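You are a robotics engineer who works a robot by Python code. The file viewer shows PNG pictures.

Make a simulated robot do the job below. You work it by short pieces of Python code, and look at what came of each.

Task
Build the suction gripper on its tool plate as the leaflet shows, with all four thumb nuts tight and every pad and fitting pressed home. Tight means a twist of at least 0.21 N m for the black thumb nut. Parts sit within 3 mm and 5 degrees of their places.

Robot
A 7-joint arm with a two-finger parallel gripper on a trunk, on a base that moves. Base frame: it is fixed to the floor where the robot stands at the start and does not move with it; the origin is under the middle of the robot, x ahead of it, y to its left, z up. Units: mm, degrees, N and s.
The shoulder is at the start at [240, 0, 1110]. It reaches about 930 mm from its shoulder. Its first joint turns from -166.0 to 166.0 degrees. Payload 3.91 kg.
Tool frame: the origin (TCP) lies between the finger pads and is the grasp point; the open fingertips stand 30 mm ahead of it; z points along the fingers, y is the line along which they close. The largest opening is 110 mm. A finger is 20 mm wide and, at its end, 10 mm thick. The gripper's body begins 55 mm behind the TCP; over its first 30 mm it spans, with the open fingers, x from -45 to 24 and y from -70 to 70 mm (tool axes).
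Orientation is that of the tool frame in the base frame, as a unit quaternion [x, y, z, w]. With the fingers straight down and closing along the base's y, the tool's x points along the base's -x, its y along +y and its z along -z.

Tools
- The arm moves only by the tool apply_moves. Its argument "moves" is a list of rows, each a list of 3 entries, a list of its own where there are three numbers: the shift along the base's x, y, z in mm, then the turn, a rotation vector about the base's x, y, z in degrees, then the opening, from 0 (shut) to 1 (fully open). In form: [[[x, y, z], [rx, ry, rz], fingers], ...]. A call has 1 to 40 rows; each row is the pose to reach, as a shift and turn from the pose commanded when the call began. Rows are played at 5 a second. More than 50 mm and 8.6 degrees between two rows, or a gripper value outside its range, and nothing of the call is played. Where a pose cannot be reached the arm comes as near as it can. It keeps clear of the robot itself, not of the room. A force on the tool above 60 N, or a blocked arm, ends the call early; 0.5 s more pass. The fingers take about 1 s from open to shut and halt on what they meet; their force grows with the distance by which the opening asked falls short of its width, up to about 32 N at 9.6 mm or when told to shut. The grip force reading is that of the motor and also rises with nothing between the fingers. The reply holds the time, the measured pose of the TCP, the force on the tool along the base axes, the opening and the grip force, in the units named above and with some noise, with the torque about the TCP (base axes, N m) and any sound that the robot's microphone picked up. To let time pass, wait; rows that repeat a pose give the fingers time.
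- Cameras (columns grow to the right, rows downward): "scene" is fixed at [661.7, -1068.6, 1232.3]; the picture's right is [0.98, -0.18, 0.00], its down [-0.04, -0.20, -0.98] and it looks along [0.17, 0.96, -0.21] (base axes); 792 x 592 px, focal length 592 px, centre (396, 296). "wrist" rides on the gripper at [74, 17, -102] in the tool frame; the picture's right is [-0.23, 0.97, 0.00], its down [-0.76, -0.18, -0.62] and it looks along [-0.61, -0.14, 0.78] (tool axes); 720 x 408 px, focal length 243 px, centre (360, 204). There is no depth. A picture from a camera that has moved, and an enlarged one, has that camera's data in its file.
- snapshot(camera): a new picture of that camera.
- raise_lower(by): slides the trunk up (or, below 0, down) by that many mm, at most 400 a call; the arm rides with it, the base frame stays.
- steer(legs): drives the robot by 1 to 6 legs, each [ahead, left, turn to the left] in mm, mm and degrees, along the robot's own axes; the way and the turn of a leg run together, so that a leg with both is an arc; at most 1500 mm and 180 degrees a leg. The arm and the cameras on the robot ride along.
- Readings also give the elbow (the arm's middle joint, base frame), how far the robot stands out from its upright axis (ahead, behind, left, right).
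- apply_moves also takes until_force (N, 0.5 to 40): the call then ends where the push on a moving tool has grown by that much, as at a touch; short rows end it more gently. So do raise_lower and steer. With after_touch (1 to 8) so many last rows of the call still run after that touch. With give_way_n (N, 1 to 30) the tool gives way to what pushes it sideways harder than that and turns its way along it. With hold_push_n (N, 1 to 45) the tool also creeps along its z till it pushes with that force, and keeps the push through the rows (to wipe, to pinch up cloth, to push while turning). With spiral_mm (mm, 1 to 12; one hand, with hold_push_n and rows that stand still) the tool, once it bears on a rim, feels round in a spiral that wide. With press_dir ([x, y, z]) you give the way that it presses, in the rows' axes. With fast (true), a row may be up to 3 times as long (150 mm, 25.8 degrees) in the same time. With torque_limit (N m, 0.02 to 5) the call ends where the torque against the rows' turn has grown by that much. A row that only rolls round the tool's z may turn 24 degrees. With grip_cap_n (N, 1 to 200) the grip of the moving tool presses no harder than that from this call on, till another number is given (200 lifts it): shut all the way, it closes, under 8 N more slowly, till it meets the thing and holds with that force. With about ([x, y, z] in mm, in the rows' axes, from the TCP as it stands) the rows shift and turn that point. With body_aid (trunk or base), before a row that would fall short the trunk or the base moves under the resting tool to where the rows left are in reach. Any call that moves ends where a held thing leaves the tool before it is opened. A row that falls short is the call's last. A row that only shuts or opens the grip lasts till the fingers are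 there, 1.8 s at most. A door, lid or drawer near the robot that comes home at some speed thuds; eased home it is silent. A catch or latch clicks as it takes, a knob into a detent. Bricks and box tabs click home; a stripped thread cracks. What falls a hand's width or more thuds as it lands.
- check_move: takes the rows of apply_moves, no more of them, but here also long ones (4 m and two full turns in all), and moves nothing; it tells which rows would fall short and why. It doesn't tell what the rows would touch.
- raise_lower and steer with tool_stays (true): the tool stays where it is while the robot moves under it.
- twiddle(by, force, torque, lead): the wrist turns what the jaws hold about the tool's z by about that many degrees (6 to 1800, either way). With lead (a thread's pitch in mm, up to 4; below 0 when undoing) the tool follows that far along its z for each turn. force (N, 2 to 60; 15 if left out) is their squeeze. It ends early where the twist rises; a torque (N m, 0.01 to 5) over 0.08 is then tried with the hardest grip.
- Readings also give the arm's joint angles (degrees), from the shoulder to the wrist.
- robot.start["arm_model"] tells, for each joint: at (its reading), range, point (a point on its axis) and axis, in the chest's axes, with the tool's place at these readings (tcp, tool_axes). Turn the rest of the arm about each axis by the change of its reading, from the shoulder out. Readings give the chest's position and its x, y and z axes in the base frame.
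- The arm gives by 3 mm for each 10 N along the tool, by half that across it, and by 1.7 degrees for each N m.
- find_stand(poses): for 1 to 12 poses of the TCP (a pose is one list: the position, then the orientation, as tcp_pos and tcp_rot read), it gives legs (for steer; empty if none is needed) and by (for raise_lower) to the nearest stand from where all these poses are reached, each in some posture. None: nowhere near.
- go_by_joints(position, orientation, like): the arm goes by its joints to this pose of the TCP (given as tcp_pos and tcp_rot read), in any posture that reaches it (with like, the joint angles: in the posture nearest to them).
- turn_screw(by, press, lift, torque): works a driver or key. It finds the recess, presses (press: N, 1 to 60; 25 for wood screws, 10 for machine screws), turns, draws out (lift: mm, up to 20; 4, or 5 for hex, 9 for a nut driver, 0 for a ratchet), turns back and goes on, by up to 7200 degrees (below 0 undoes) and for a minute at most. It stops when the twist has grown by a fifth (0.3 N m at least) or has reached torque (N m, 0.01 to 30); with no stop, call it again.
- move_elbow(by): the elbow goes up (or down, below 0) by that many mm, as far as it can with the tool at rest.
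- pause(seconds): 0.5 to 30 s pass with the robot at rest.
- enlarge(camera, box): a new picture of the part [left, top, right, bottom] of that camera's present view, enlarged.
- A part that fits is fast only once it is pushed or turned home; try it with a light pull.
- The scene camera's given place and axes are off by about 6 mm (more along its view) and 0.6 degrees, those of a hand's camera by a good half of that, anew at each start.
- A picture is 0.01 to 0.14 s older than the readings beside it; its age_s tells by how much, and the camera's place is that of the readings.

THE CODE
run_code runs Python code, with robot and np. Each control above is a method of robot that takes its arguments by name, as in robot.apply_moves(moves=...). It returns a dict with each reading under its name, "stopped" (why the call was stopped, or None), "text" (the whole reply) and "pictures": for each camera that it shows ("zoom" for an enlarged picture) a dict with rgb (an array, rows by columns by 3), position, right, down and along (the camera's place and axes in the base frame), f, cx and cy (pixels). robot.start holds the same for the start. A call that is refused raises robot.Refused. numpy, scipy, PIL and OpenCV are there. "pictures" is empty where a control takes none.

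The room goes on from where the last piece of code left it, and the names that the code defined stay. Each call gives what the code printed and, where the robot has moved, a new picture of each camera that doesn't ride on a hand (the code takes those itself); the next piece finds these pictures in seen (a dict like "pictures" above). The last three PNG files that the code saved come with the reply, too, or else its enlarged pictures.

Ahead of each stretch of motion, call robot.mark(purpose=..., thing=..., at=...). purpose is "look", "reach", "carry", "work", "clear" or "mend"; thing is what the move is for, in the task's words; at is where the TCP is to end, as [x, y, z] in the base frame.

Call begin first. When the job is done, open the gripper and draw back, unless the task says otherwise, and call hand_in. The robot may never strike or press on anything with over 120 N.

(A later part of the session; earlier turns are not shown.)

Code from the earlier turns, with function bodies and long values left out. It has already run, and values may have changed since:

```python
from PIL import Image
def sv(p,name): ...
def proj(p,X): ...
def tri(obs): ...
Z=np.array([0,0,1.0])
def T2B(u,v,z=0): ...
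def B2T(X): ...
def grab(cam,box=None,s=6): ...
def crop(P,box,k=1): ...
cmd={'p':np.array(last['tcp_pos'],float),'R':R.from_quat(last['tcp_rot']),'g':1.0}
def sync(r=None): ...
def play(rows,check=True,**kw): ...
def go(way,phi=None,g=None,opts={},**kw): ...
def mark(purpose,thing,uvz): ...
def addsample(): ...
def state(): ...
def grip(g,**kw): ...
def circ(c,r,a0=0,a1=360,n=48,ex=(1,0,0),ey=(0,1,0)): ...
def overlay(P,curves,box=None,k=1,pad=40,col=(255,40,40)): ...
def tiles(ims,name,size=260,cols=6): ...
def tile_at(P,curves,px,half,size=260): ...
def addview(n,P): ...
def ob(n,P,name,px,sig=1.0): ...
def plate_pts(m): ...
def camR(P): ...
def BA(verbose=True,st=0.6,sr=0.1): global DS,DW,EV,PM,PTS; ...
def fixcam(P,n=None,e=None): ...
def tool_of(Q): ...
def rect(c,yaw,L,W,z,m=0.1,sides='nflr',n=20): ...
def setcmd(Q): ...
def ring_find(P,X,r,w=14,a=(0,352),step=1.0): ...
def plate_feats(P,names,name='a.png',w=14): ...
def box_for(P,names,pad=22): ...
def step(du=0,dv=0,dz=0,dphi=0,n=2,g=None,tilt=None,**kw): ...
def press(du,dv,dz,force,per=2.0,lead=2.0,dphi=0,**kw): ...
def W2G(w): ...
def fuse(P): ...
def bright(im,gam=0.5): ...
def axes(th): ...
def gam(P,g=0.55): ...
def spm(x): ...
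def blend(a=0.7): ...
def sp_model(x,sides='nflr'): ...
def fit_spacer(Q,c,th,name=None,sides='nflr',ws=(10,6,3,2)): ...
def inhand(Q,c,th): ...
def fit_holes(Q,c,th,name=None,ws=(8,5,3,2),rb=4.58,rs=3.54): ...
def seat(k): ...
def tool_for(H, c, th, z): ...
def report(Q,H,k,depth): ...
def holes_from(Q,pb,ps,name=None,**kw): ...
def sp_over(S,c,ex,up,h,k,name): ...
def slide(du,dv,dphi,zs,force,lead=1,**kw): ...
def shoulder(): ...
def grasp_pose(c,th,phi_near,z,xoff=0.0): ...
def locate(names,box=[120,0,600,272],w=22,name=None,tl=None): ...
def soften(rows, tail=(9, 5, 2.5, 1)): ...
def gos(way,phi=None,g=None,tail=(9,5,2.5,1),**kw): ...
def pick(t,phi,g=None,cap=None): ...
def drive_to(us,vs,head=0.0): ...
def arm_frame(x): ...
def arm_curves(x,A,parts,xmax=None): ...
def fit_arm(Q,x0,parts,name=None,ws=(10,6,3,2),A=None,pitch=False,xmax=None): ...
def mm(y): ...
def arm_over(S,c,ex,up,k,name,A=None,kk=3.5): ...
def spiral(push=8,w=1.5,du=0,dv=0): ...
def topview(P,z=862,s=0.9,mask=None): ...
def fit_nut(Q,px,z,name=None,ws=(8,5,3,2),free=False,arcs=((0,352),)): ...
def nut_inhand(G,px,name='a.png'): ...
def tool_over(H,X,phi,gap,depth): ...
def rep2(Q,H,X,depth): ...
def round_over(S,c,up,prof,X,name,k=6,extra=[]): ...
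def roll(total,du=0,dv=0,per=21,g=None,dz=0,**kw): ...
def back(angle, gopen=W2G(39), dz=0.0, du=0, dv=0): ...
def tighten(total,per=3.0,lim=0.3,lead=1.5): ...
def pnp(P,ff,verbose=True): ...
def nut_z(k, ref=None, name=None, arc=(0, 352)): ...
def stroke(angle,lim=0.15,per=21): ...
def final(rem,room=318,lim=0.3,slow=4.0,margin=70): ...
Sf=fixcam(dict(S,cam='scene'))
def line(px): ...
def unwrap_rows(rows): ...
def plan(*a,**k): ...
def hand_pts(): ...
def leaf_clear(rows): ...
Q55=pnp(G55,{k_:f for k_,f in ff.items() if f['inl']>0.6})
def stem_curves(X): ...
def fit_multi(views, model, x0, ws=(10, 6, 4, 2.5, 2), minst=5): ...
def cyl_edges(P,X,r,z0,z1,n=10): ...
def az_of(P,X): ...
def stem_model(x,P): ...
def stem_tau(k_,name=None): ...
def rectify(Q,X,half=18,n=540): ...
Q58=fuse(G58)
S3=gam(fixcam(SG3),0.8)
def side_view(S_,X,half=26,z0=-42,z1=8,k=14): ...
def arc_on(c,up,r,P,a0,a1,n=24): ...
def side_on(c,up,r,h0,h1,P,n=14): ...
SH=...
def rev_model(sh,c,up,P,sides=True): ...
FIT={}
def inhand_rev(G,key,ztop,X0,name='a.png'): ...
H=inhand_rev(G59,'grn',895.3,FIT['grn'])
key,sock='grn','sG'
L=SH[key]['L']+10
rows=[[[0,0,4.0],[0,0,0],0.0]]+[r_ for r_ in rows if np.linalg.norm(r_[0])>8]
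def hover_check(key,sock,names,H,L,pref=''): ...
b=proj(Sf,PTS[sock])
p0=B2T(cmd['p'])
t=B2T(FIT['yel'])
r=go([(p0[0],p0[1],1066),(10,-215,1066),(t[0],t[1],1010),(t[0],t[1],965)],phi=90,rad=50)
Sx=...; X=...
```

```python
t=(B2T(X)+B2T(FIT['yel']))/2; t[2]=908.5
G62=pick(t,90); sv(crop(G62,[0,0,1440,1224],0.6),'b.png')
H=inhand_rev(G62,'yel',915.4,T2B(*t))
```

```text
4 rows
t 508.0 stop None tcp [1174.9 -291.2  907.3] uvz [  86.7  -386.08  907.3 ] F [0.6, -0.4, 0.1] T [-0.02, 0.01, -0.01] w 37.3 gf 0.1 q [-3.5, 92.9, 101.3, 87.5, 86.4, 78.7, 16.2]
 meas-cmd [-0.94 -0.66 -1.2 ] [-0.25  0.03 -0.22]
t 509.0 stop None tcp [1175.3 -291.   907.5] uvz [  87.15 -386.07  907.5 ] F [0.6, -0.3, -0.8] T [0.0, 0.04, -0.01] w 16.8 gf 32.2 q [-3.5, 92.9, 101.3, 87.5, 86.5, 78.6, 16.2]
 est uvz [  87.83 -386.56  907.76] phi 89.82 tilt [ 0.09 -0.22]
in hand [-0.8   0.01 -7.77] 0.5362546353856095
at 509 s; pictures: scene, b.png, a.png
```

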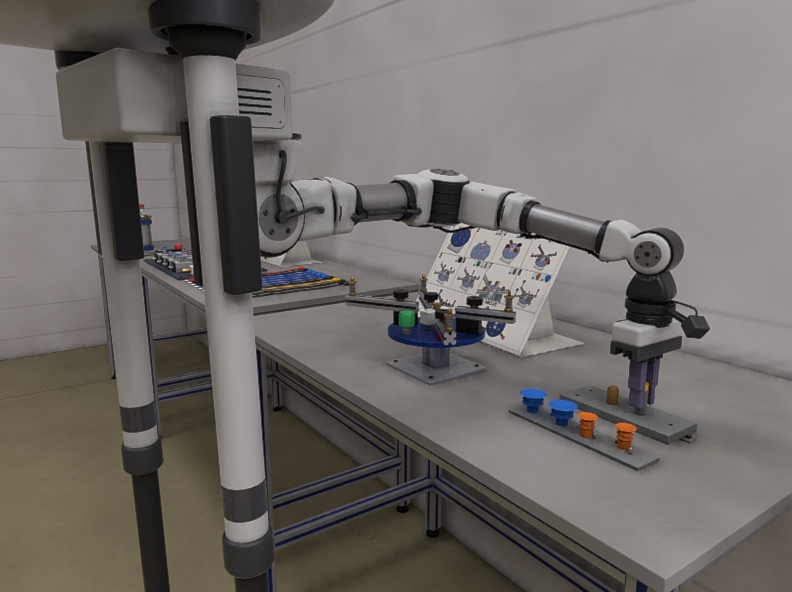

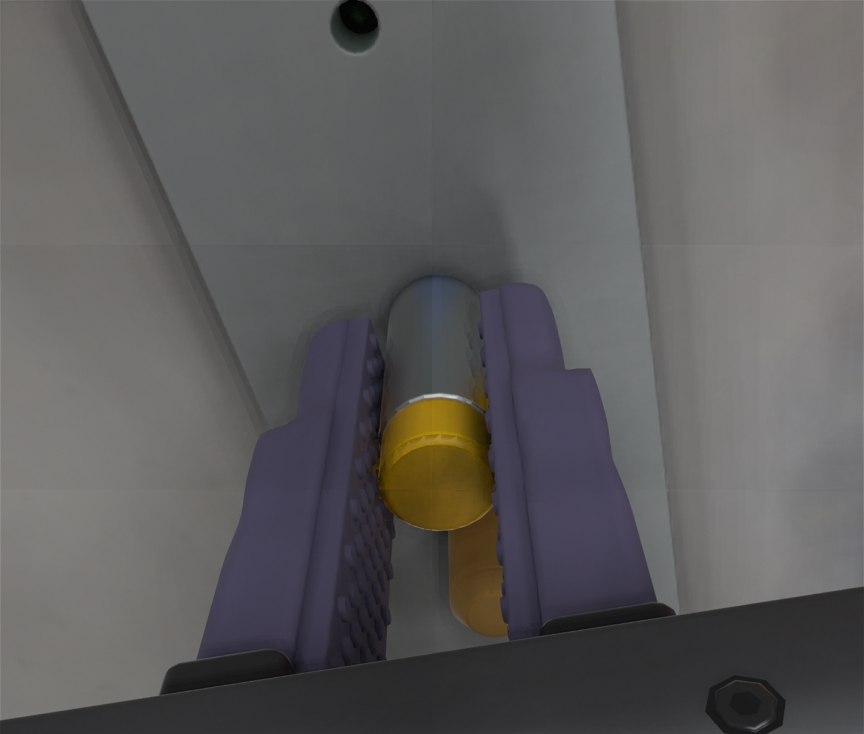

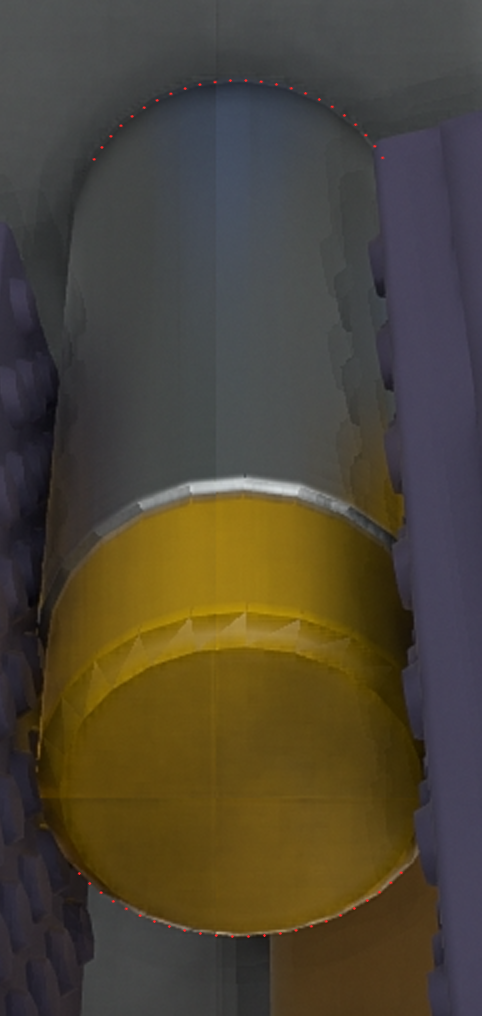

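```python
def carry_rows(way,phi,rad=55,tail=(9,5,2.5,1,0.3),**kw):
    rows=soften(plan(way,phi=phi,rad=rad,**kw),tail)
    rows=[[[0,0,4.0],[0,0,0],cmd['g']]]+[r_ for r_ in rows if np.linalg.norm(r_[0])>8]
    print(len(rows),[np.round(B2T(cmd['p']+np.array(r_[0]))).astype(int).tolist() for r_ in rows]); return rows
key,sock='yel','sY'; L=SH[key]['L']+10
t=tool_over(H,PTS[sock],90,5,L); print(t); p0=B2T(cmd['p'])
mark('carry','yellow-capped fitting',(t[0],t[1],t[2]-15))
rows=carry_rows([(p0[0],p0[1],985),(105,-190,1080),(t[0]+6,t[1]-10,1082),(t[0],t[1],1040),t],90)
r=play(rows)
if r: G63,Q,e,c,up,Sx=hover_check(key,sock,['sB','sG','NRn','NRp','FRp','FRn'],H,L)
```

```text
[  54.26  -11.43 1000.95]
21 [[88, -386, 912], [88, -386, 922], [88, -384, 957], [90, -364, 991], [93, -331, 1012], [96, -296, 1029], [99, -261, 1046], [102, -225, 1062], [100, -188, 1074], [94, -150, 1080], [84, -112, 1081], [74, -74, 1081], [64, -36, 1077], [56, -14, 1050], [54, -11, 1025], [54, -11, 1010], [54, -11, 1006], [54, -11, 1003], [54, -11, 1002], [54, -11, 1001], [54, -11, 1001]]
t 513.5 stop None tcp [ 990.4   37.3 1000.3] uvz [  53.73  -10.76 1000.3 ] F [-0.1, -0.1, -0.6] T [-0.04, 0.01, 0.01] w 16.8 gf 31.8 q [-57.5, 98.1, 89.8, 110.5, 82.1, 87.3, 46.8]
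 meas-cmd [-0.76  0.39 -0.66] [-0.25  0.03 -0.22]
sB [10.33  2.12] 3.98 0.07 1.0
sG [-26.04 -22.08] 4.0 0.48 0.16
NRn out
NRp [13.63  4.69] 1.72 0.36 0.64
FRp [11.72 -2.21] 1.75 0.66 0.53
FRn [14.67  0.97] 4.43 0.09 1.0
pnp e [-0.77 -0.25  0.25 -0.   -0.   -0.02] res {'sB': [0.1, 0.4], 'NRp': [-0.6, -2.4], 'FRn': [0.1, 0.0]}
tool [  54.27  -11.05 1001.73] phi 89.79 tilt [ 0.   -0.24] | need du,dv [-0.02 -0.17] gap 5.8 | meas-cmd [0.01 0.39 0.78]
at 514 s; pictures: scene, b.png, c.png
```

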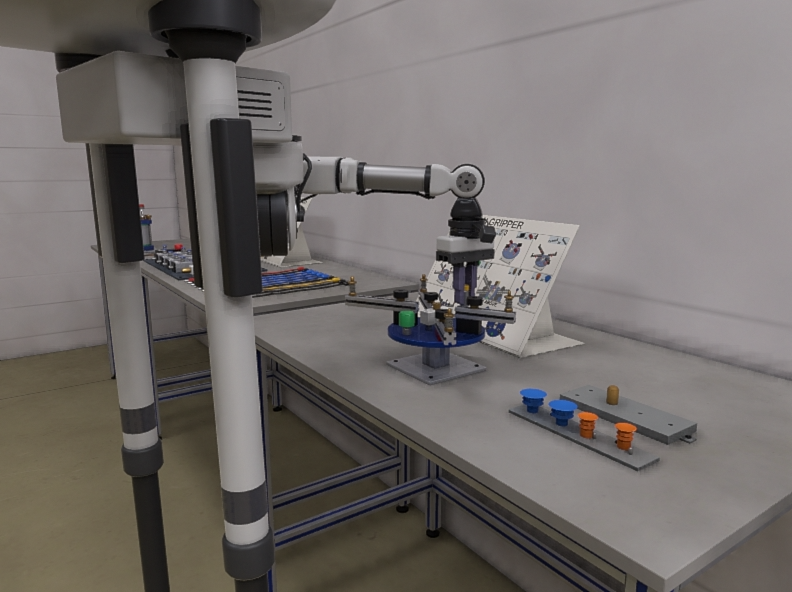

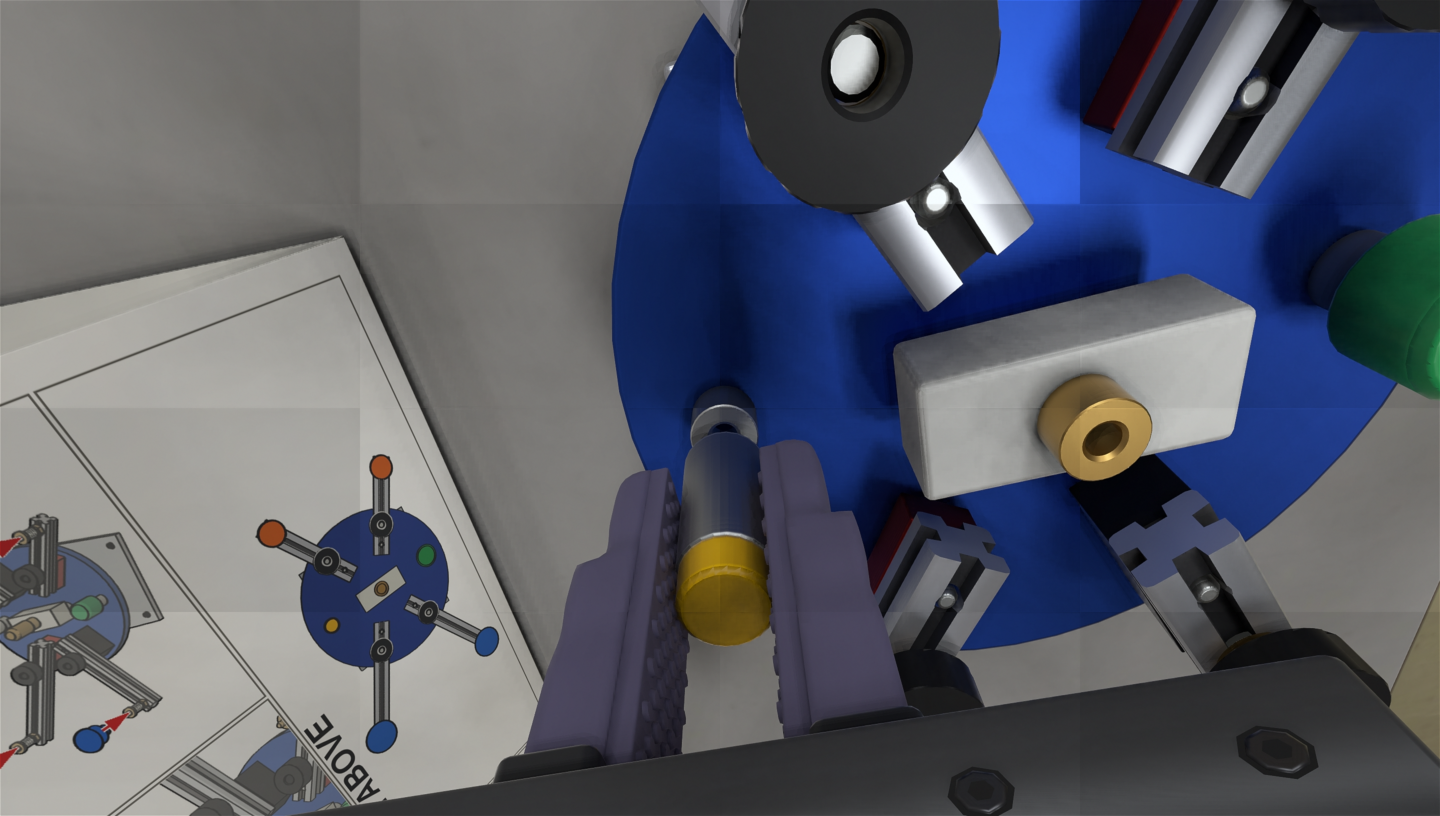

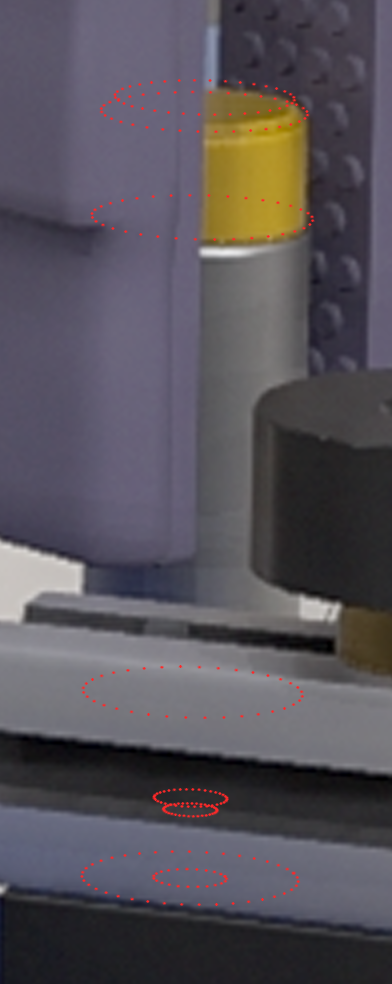

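```python
mark('work','yellow-capped fitting',(54.2,-11.4,986))
r=press(0,-0.4,-25,22,per=2.0,lead=3.0); print(r.get('heard')); state()
b=proj(Sf,PTS[sock]); Sx=grab('scene',[b[0]-65,b[1]-60,b[0]+65,b[1]+36])
round_over(gam(Sx,0.7),PTS[sock]+Z*50,Z,SH[key]['prof'][:4],PTS[sock],'c.png',k=5)
G=grab('wrist',[300,100,420,236]); sv(G,'b.png')
```

```text
t 517.0 stop stopped in row 13: the force on the tool changed by as much as was asked; the commanded pose now lies on the row's line, as far along as the tool got tcp [990.8  36.2 987. ] uvz [ 53.64 -11.93 987.  ] F [-0.8, 0.7, 2.4] T [-0.02, 0.04, 0.01] w 16.8 gf 32.1 q [-57.4, 97.2, 91.3, 110.7, 83.6, 86.1, 46.5]

heard snap

snap
 est uvz [ 55.36 -11.89 986.25] phi 89.77 tilt [-0.06 -0.09]
at 517 s; pictures: scene, c.png, b.png
```

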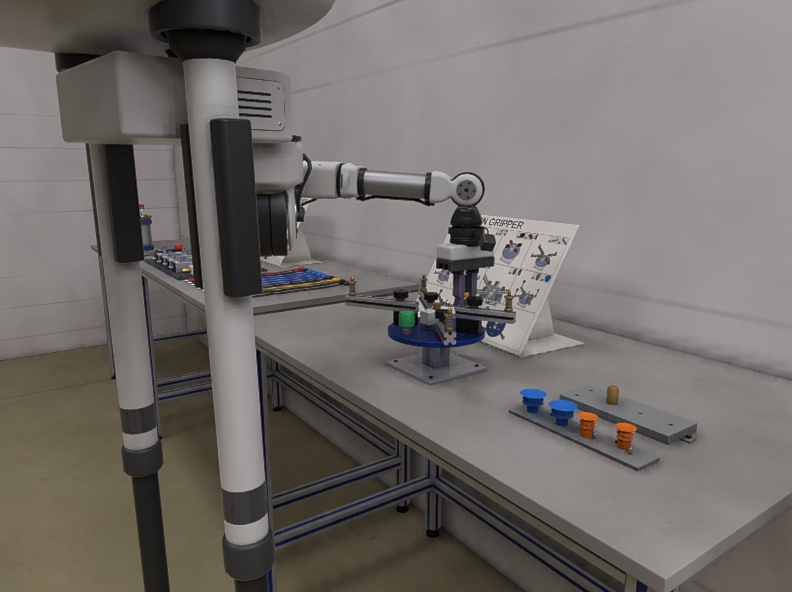

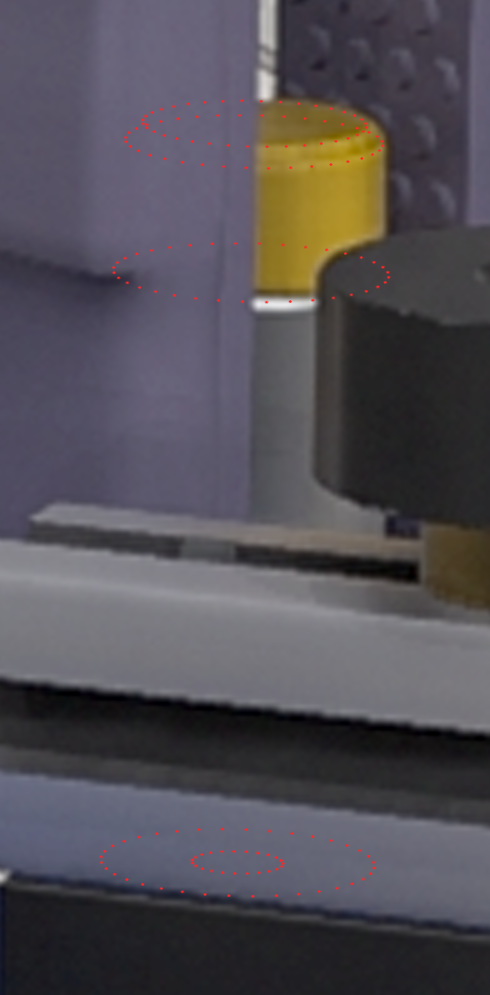

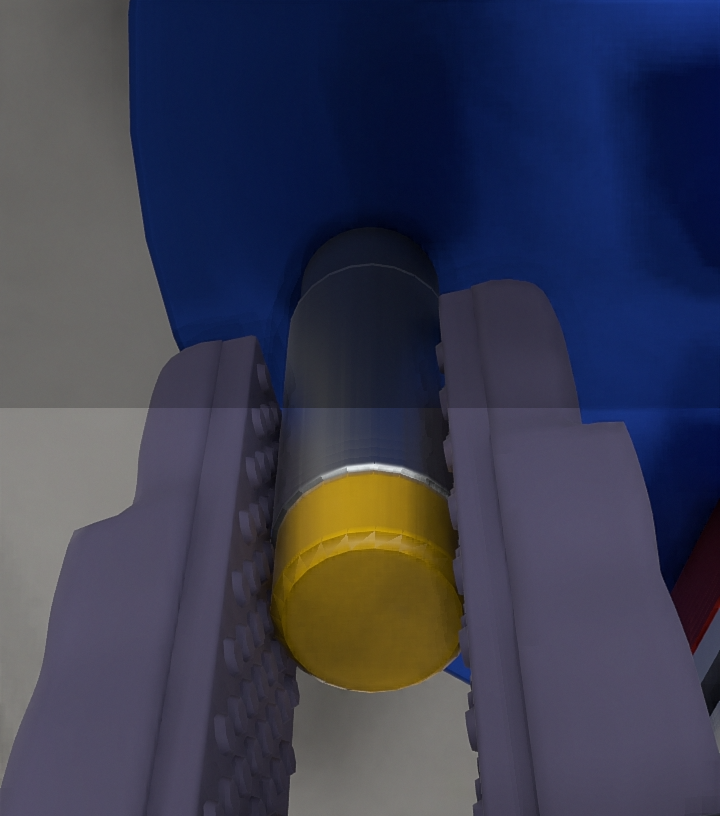

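```python
mark('clear','yellow-capped fitting',(54,-11,1060))
grip(W2G(34)); sync(); blend()
p0=B2T(cmd['p']); t=B2T(FIT['brn'])
mark('reach','brown silencer',(t[0],t[1],898.5))
r=go([(p0[0],p0[1],1066),(95,-170,1064),(t[0],t[1],1000),(t[0],t[1],945)],phi=90,rad=45)
if r:
    addsample(); state()
    G64=grab('wrist',[240,68,480,272]); Q=fuse(G64); m=lambda x,P: rev_model(SH['brn'],np.array([x[0],x[1],893.4]),Z,P)
    x,q=fit_multi([(Q,1)],m,FIT['brn'][:2],ws=(16,10,5,3,2)); X=np.array([x[0],x[1],893.4]); print(B2T(X),q)
    Image.fromarray(overlay(Q,m(x,Q),k=2)).save('a.png')
```

```text
t 518.1 stop None tcp [991.3  36.4 989.1] uvz [ 54.18 -11.96 989.1 ] F [0.5, -0.2, -0.4] T [0.01, 0.0, -0.01] w 33.7 gf 0.2 q [-57.4, 97.3, 91.2, 110.8, 83.4, 86.2, 46.5]
t 521.1 stop None tcp [1154.7 -247.6  944.1] uvz [  86.23 -338.04  944.1 ] F [-0.1, 0.2, 0.3] T [0.0, 0.0, 0.01] w 33.7 gf 0.1 q [-11.1, 96.4, 98.6, 93.7, 83.9, 81.2, 17.9]
 meas-cmd [ 0.13 -1.46 -0.9 ] [-0.03  0.16 -0.06]
 est uvz [  86.81 -338.69  944.06] phi 89.81 tilt [-0.2   0.03]
[  88.03 -336.55  893.4 ] 0.2278974857684705
at 521 s; pictures: scene, a.png
```

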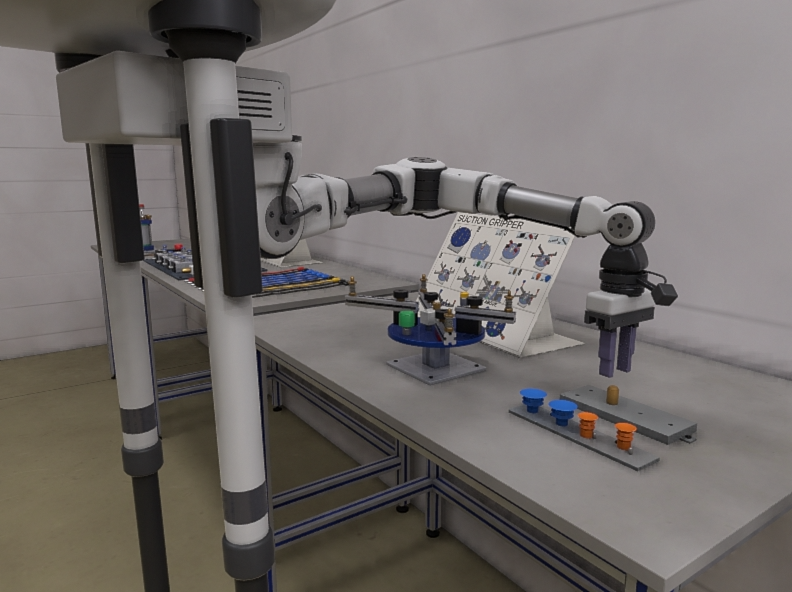

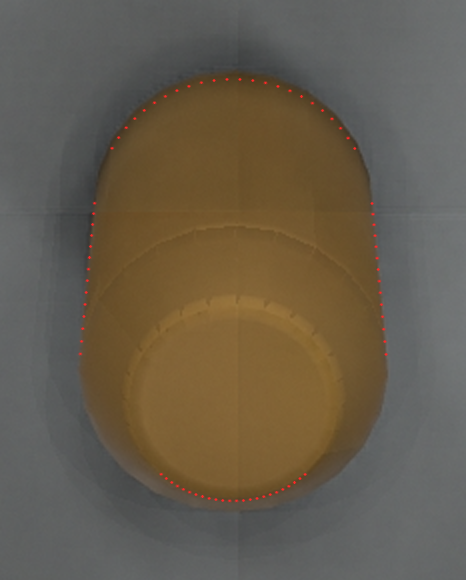

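```python
SH['brn']['arcs']=[(3.9,8.9,125,235),(27.5,8.9,-60,60)]
x,q=fit_multi([(Q,1)],m,x,ws=(8,5,3,2)); X=np.array([x[0],x[1],893.4]); print(B2T(X),q)
t=B2T(X); t[2]=899.0
G65=pick(t,90); sv(crop(G65,[0,0,1440,1224],0.6),'b.png')
H=inhand_rev(G65,'brn',893.4,T2B(*t))
```

```text
[  87.92 -336.94  893.4 ] 0.4224973120214944
4 rows
t 522.2 stop None tcp [1154.2 -245.8  898.5] uvz [  86.52 -336.19  898.5 ] F [0.8, 0.4, -0.2] T [0.0, 0.01, 0.0] w 33.7 gf 0.0 q [-10.7, 93.0, 102.1, 92.9, 87.3, 77.8, 18.0]
 meas-cmd [-1.58  0.1  -0.5 ] [-0.13  0.22 -0.12]
t 523.0 stop None tcp [1154.1 -245.8  898.6] uvz [  86.43 -336.15  898.6 ] F [-0.8, 0.3, -0.1] T [0.01, 0.03, -0.02] w 16.4 gf 32.0 q [-10.7, 93.1, 102.1, 92.9, 87.3, 77.8, 17.5]
 est uvz [  85.96 -334.94  898.59] phi 90.37 tilt [-0.21 -0.02]
in hand [0.66 0.23 5.2 ] 0.39917903675356303
at 523 s; pictures: scene, b.png, a.png
```

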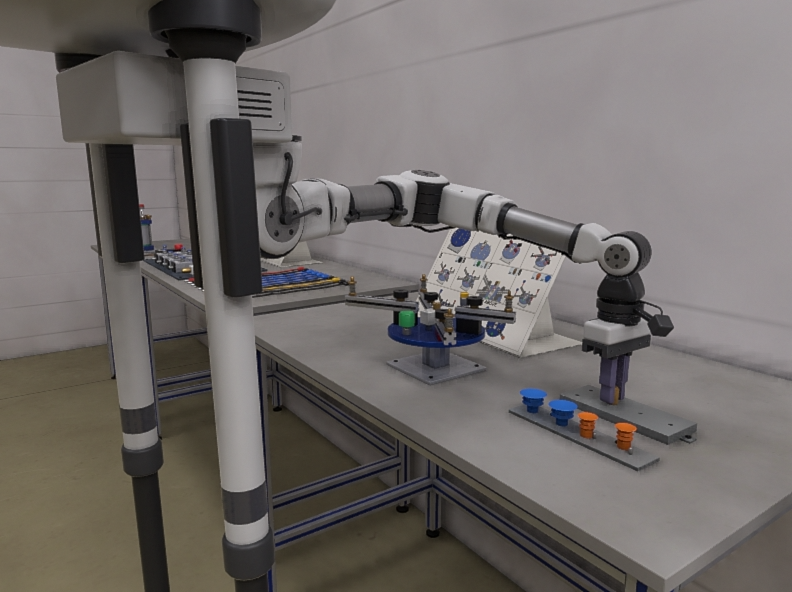

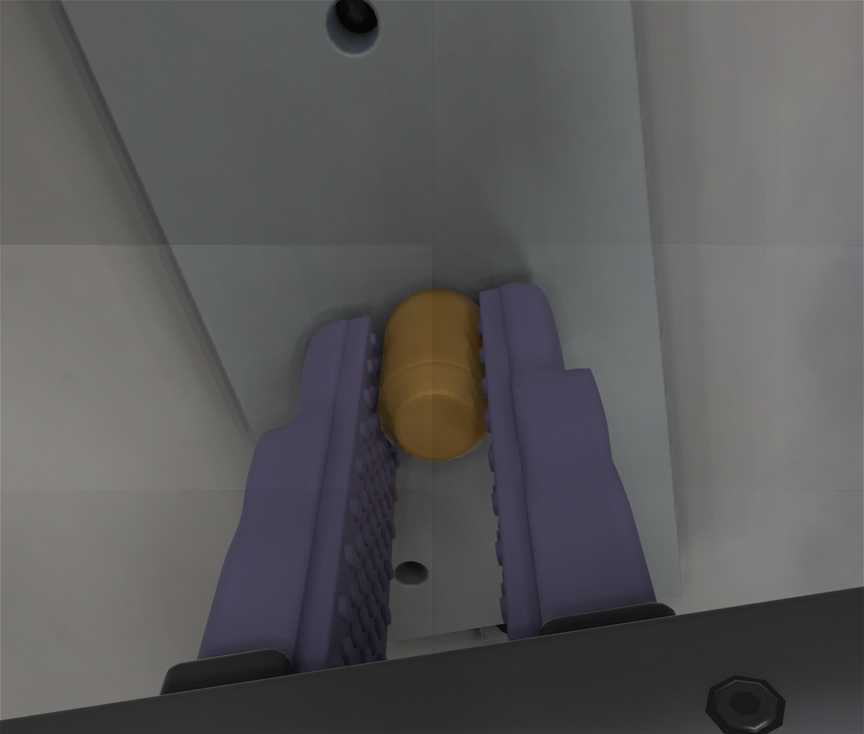

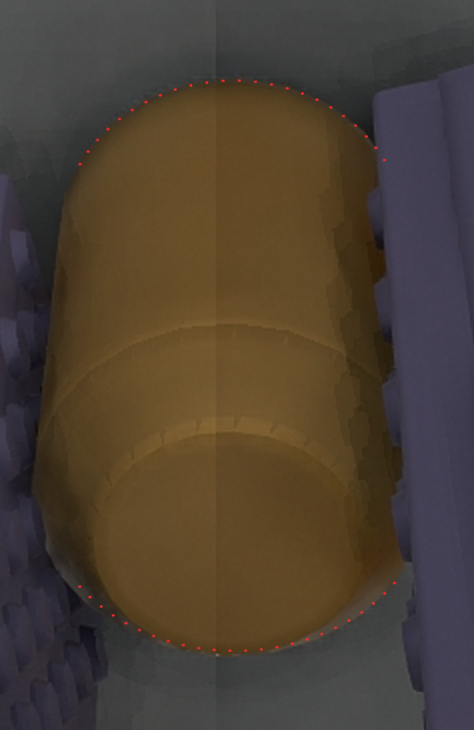

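```python
key,sock='brn','sB'; L=SH[key]['L']+10
t=tool_over(H,PTS[sock],90,5,L); print(t); p0=B2T(cmd['p'])
mark('carry','brown silencer',(t[0],t[1],t[2]-15))
rows=carry_rows([(p0[0],p0[1],975),(5,-170,1078),(t[0],t[1]-6,1082),(t[0],t[1],1055),t],90)
r=play(rows)
if r: G66,Q,e,c,up,Sx=hover_check(key,sock,['NRn','NRp','FRp','FRn'],H,L)
```

```text
[ -15.49  -10.76 1030.35]
19 [[88, -337, 903], [88, -337, 913], [87, -334, 951], [77, -315, 985], [62, -284, 1008], [45, -251, 1028], [29, -219, 1048], [14, -185, 1066], [3, -146, 1076], [-4, -105, 1080], [-9, -64, 1081], [-14, -24, 1077], [-15, -11, 1054], [-15, -11, 1039], [-15, -11, 1035], [-15, -11, 1033], [-15, -11, 1031], [-15, -11, 1031], [-15, -11, 1030]]
t 526.9 stop None tcp [ 925.4   10.1 1029.8] uvz [ -16.7    -8.81 1029.8 ] F [-0.7, -0.4, -0.5] T [-0.01, -0.01, -0.02] w 16.4 gf 32.0 q [-66.6, 99.3, 83.9, 123.2, 78.8, 90.1, 41.9]
 meas-cmd [-1.91  1.28 -0.55] [-0.13  0.22  0.35]
NRn out
NRp [ 3.38 -7.72] 1.72 0.38 0.62
FRp [-1.32 -4.03] 1.74 0.5 0.67
FRn [ 2.22 -4.87] 4.39 0.12 0.87
pnp e [-0.21  0.31  0.16 -0.01 -0.03  0.02] res {'NRp': [-0.5, 2.2], 'FRp': [2.3, -0.0], 'FRn': [-0.2, -0.3]}
tool [ -15.9   -10.18 1029.64] phi 90.38 tilt [-0.21 -0.03] | need du,dv [ 0.57 -0.56] gap 4.3 | meas-cmd [-0.42  0.59 -0.71]
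at 527 s; pictures: scene, b.png, c.png
```

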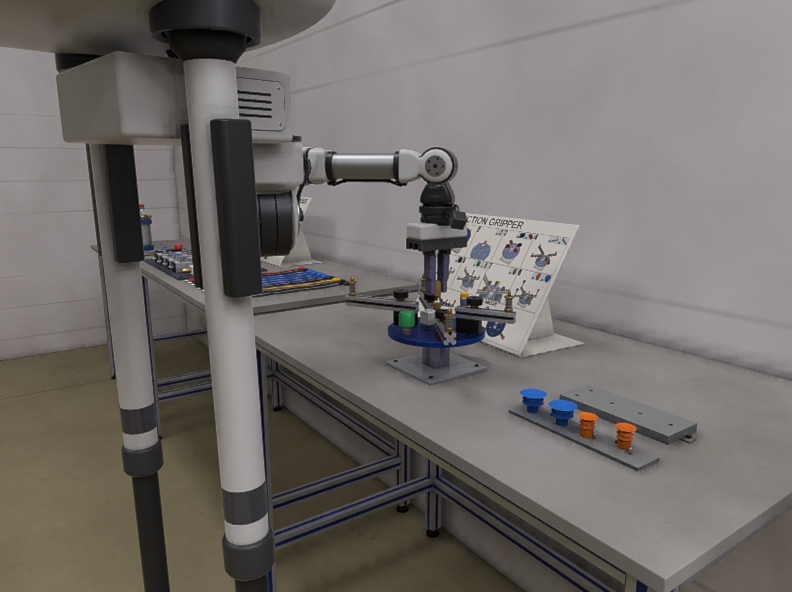

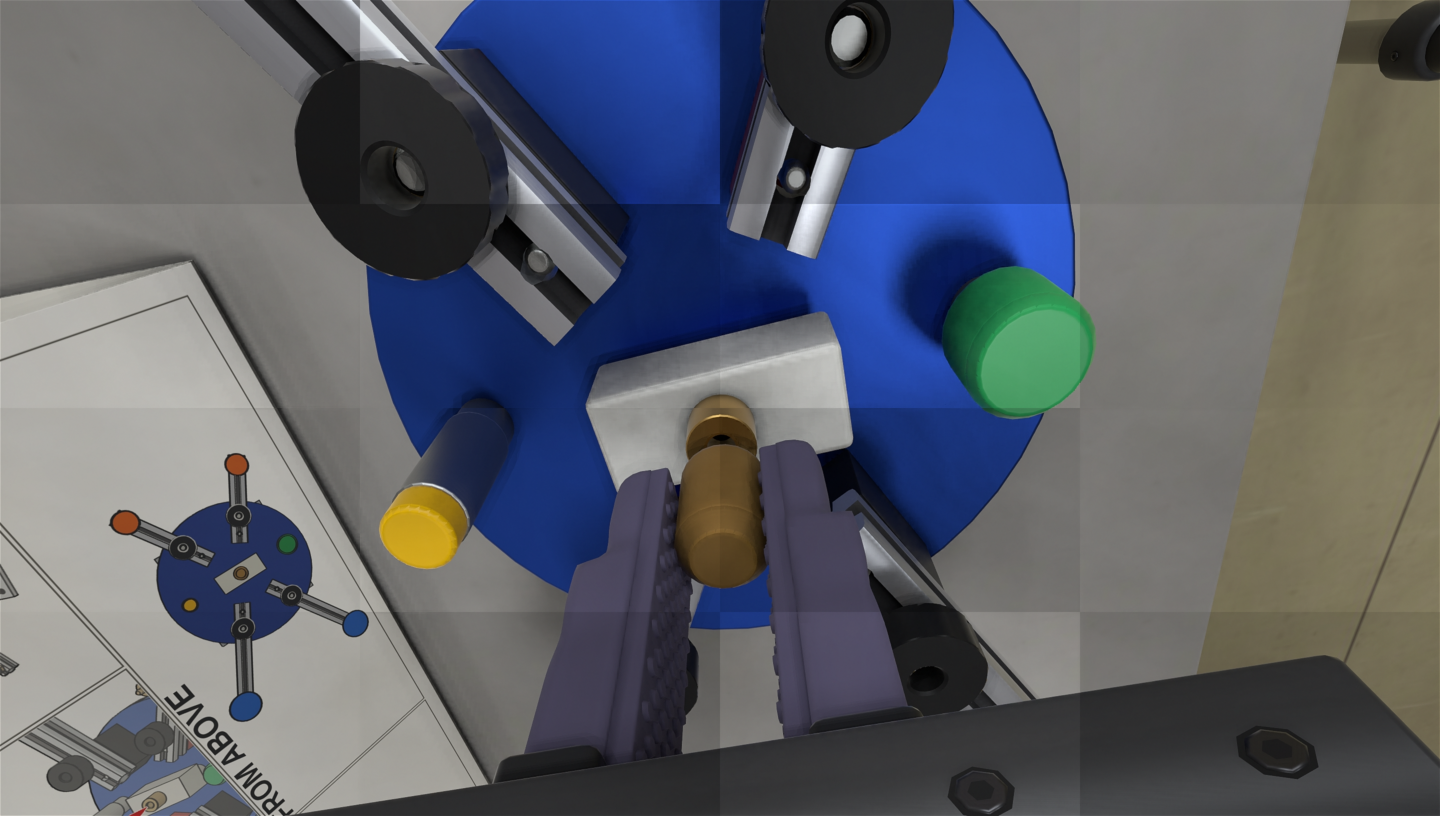

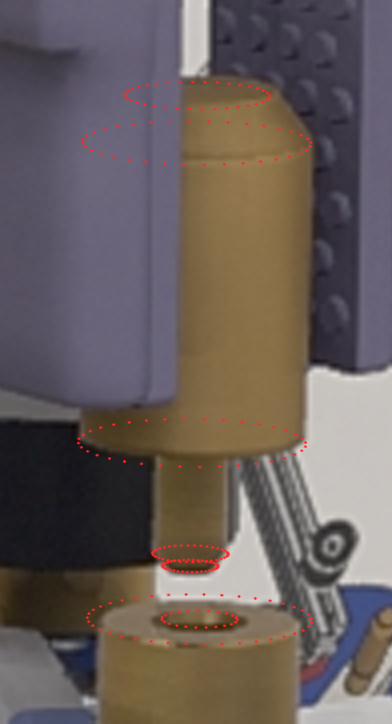

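```python
mark('work','brown silencer',(-15.5,-10.8,1015))
r=press(0.55,-0.27,-24,22,per=2.0,lead=2.0); print(r.get('heard')); state()
b=proj(Sf,PTS[sock]); Sx=grab('scene',[b[0]-65,b[1]-60,b[0]+65,b[1]+36])
round_over(gam(Sx,0.7),PTS[sock]+Z*28,Z,SH[key]['prof'][:3],PTS[sock],'c.png',k=6)
```

```text
t 530.2 stop stopped in row 12: the force on the tool changed by as much as was asked; the commanded pose now lies on the row's line, as far along as the tool got tcp [ 927.3    9.1 1014.4] uvz [ -15.38  -10.5  1014.4 ] F [-2.2, -2.0, 4.4] T [-0.07, 0.07, -0.01] w 16.4 gf 31.7 q [-66.4, 98.4, 85.8, 123.6, 80.7, 88.9, 41.6]

heard snap

snap
 est uvz [ -15.23  -10.59 1014.95] phi 90.34 tilt [-0.05  0.07]
at 530 s; pictures: scene, c.png
```

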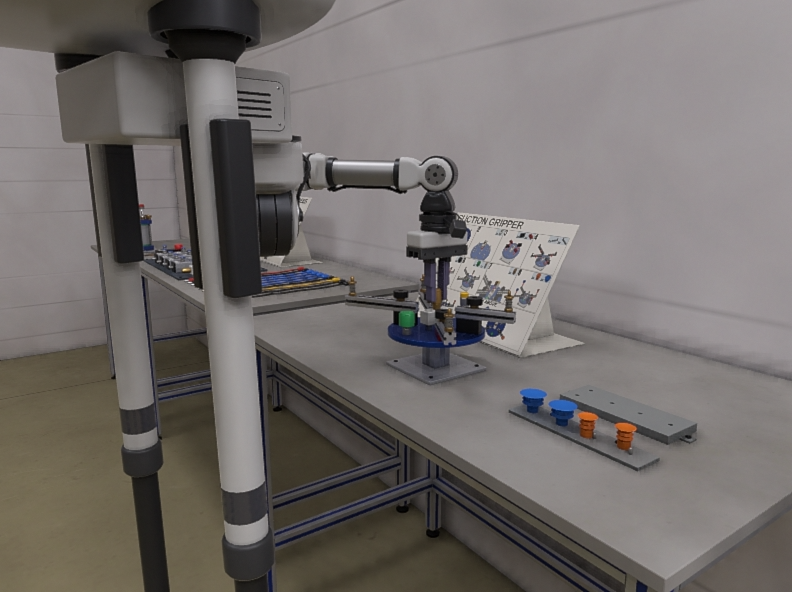

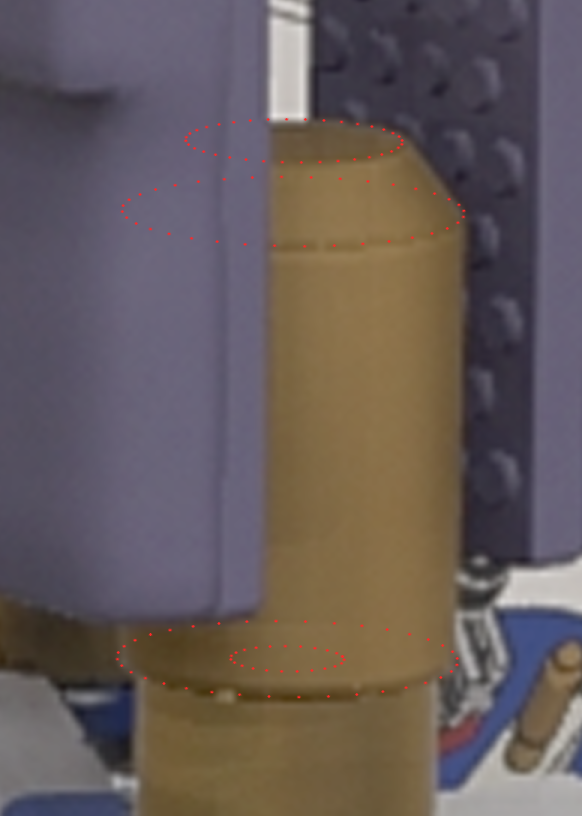

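```python
PAD0={}
for k_,wp,sp_ in (('o2',(1168,325),(753,343)),('o1',(1190,507),(528,278)),('b2',(1157,635),(378,212))):
    X,e_=tri([(Q58,wp[0]*2,wp[1]*2),(S3,*sp_)]); PAD0[k_]=X; print(k_,B2T(X),e_)
X,e_=tri([(Q55,250/0.35,338/0.35),(S3,200,140)]); PAD0['b1']=X; print('b1',B2T(X),e_)
Image.fromarray(np.hstack([side_view(S3,PAD0['o2'],20,-38,10,15),side_view(S3,PAD0['b2'],26,-38,10,15)])).save('a.png')
Image.fromarray(np.hstack([side_view(S3,PAD0['o1'],20,-38,10,15),side_view(S3,PAD0['b1'],26,-38,10,15)])).save('b.png')
sv(gam(crop(Q58,[2100,380,2540,1420],1.2),0.7),'c.png')
```

```text
o2 [ -18.   -432.41  887.76] [0.19, 0.19]
o1 [ -30.72 -380.15  888.06] [0.1, 0.1]
b2 [ -28.43 -333.37  887.99] [0.01, 0.01]
b1 [ -28.64 -274.17  887.42] [0.55, 0.55]
at 530 s; pictures: a.png, b.png, c.png
```

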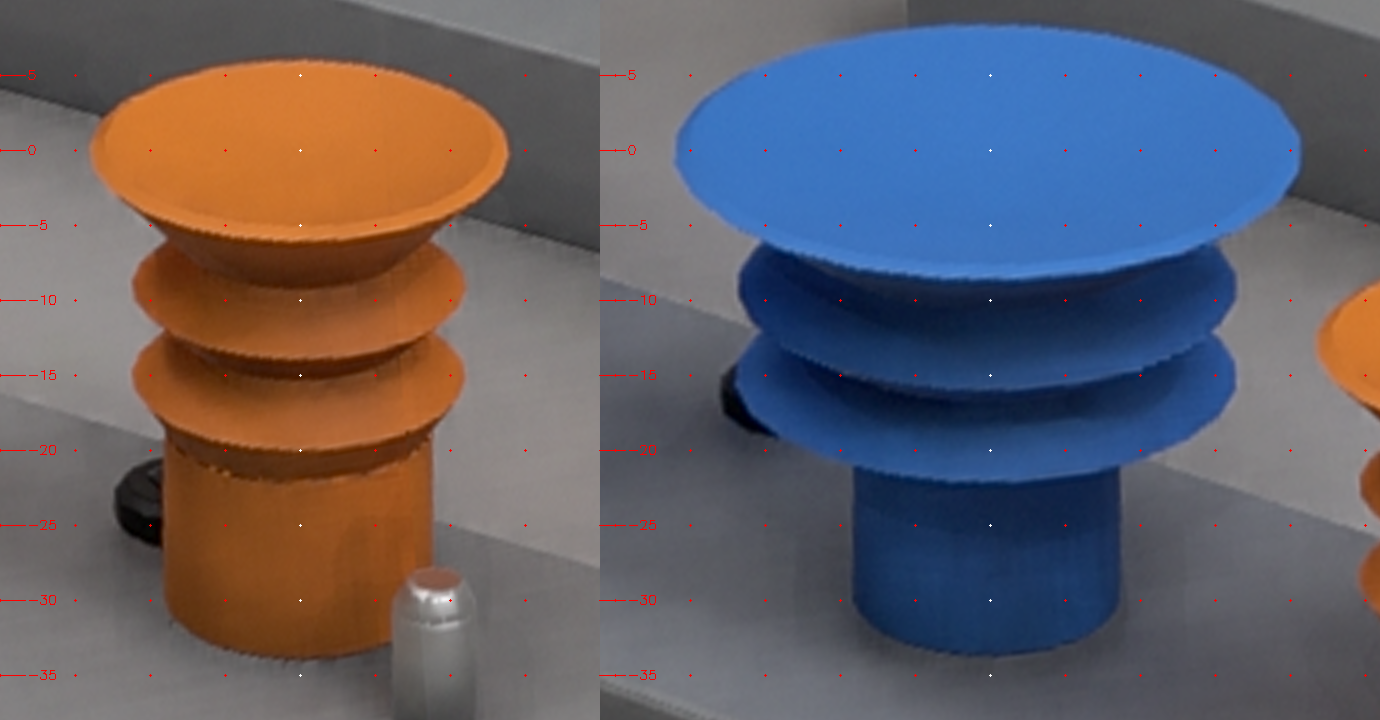

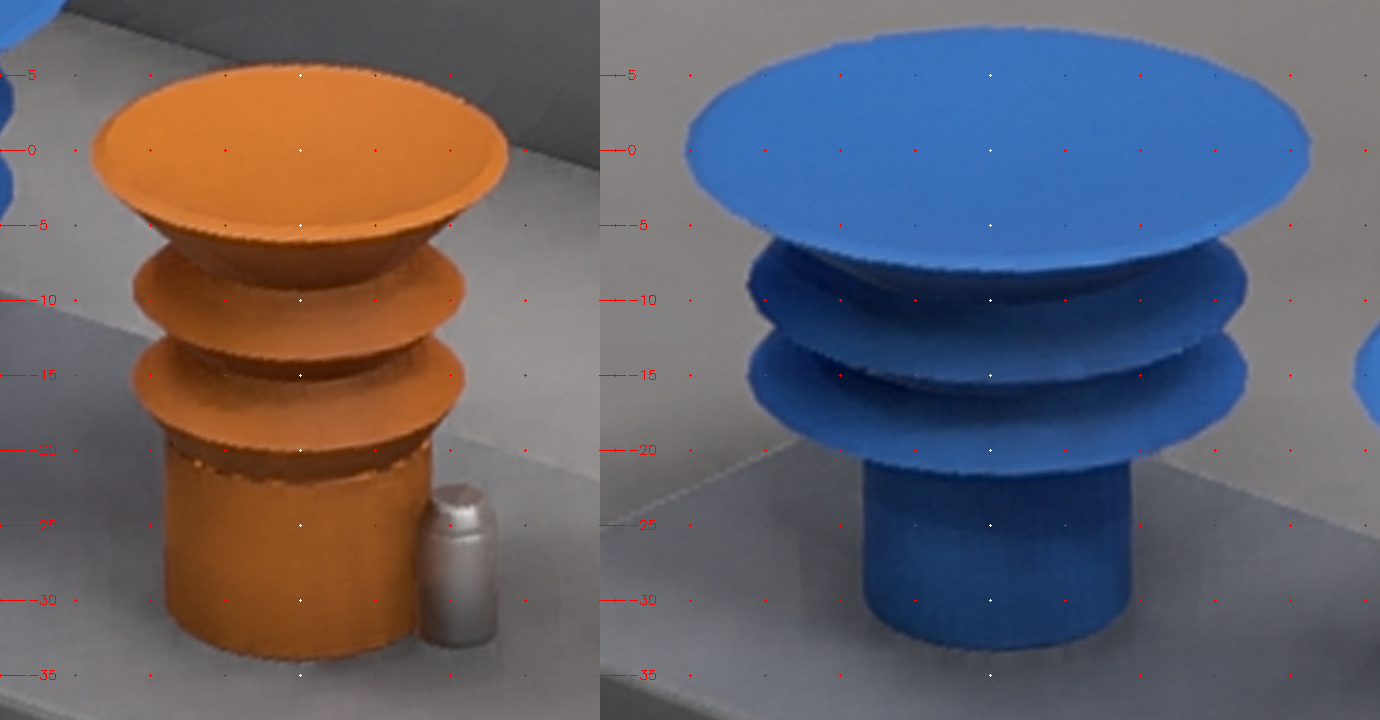

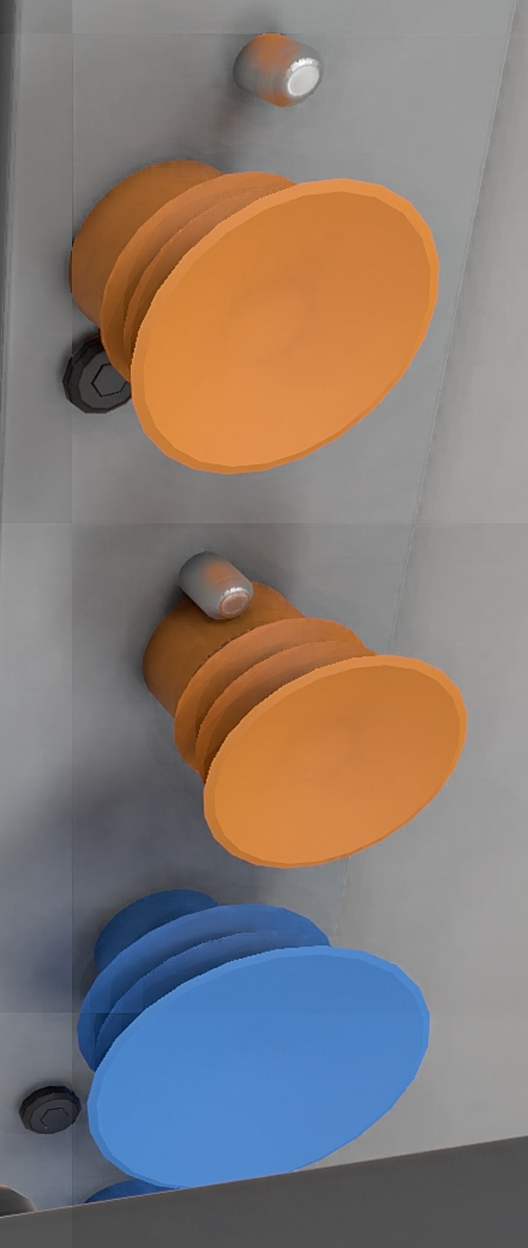

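```python
SH['blue']=dict(R=20.95,B=16.8,L=30,prof=[(0,20.95),(9,16.8),(15,16.8),(30,9)])
SH['orange']=dict(R=13.95,B=11.2,L=30,prof=[(0,13.95),(9,11.2),(15,11.2),(30,9)])
def pad_model(key,c,up,P,held=False):
    s_=SH[key]; up=np.array(up,float)/np.linalg.norm(up)
    if P['cam']=='wrist':
        o=[arc_on(c-up*0.3,up,s_['R'],P,120,240,30),arc_on(c-up*0.3,up,s_['R'],P,-60,60,30),arc_on(c-up*15,up,s_['B'],P,-45,45,20)]
        if not held: o+=[arc_on(c-up*0.3,up,s_['R'],P,60,120,12),arc_on(c-up*0.3,up,s_['R'],P,240,300,12)]
    else:
        o=[arc_on(c-up*0.3,up,s_['R'],P,0,352,40),arc_on(c-up*15,up,s_['B'],P,-90,90,24),arc_on(c-up*9,up,s_['B'],P,-90,90,24),arc_on(c-up*29.7,up,8.9,P,-75,75,20)]+side_on(c,up,8.95,23,29,P,10)
    return o
mark('clear','brown silencer',(-15.5,-11,1070))
grip(W2G(36)); sync(); blend()
p0=B2T(cmd['p']); t=B2T(PAD0['b1'])
mark('reach','blue pad',(t[0],t[1],901))
r=go([(p0[0],p0[1],1072),(-18,-170,1068),(t[0],t[1],1010),(t[0],t[1],945)],phi=90,g=W2G(58),gr=(0.1,0.8),rad=45)
def look_pad(key,X0,z=887.8):
    addsample(); state()
    G=grab('wrist',[240,68,480,272]); Q=fuse(G); m=lambda x,P: pad_model(key,np.array([x[0],x[1],z]),Z,P)
    x,q=fit_multi([(Q,1)],m,X0[:2],ws=(20,12,6,3,2)); X=np.array([x[0],x[1],z]); print(B2T(X),q)
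    Image.fromarray(overlay(Q,m(x,Q),k=2)).save('a.png'); return G,X
if r: G67,X=look_pad('blue',PAD0['b1'])
```

```text
t 531.4 stop None tcp [ 927.2    9.1 1014.4] uvz [ -15.47  -10.46 1014.4 ] F [-0.7, 0.2, 0.2] T [0.02, -0.02, -0.01] w 35.6 gf 0.1 q [-66.5, 98.4, 85.8, 123.7, 80.7, 88.9, 41.6]
t 534.3 stop None tcp [1023.8 -239.1  944.4] uvz [ -29.57 -276.42  944.4 ] F [-0.2, -0.2, 0.7] T [0.04, 0.0, -0.04] w 60.4 gf 0.0 q [-25.5, 100.1, 98.5, 121.7, 85.8, 77.8, 4.8]
 meas-cmd [ 0.07 -2.43 -0.6 ] [ 0.16  0.03 -0.47]
 est uvz [ -29.52 -276.19  944.56] phi 89.64 tilt [-0.01  0.22]
[ -28.67 -275.02  887.8 ] 0.4859080315707405
at 534 s; pictures: scene, a.png
```

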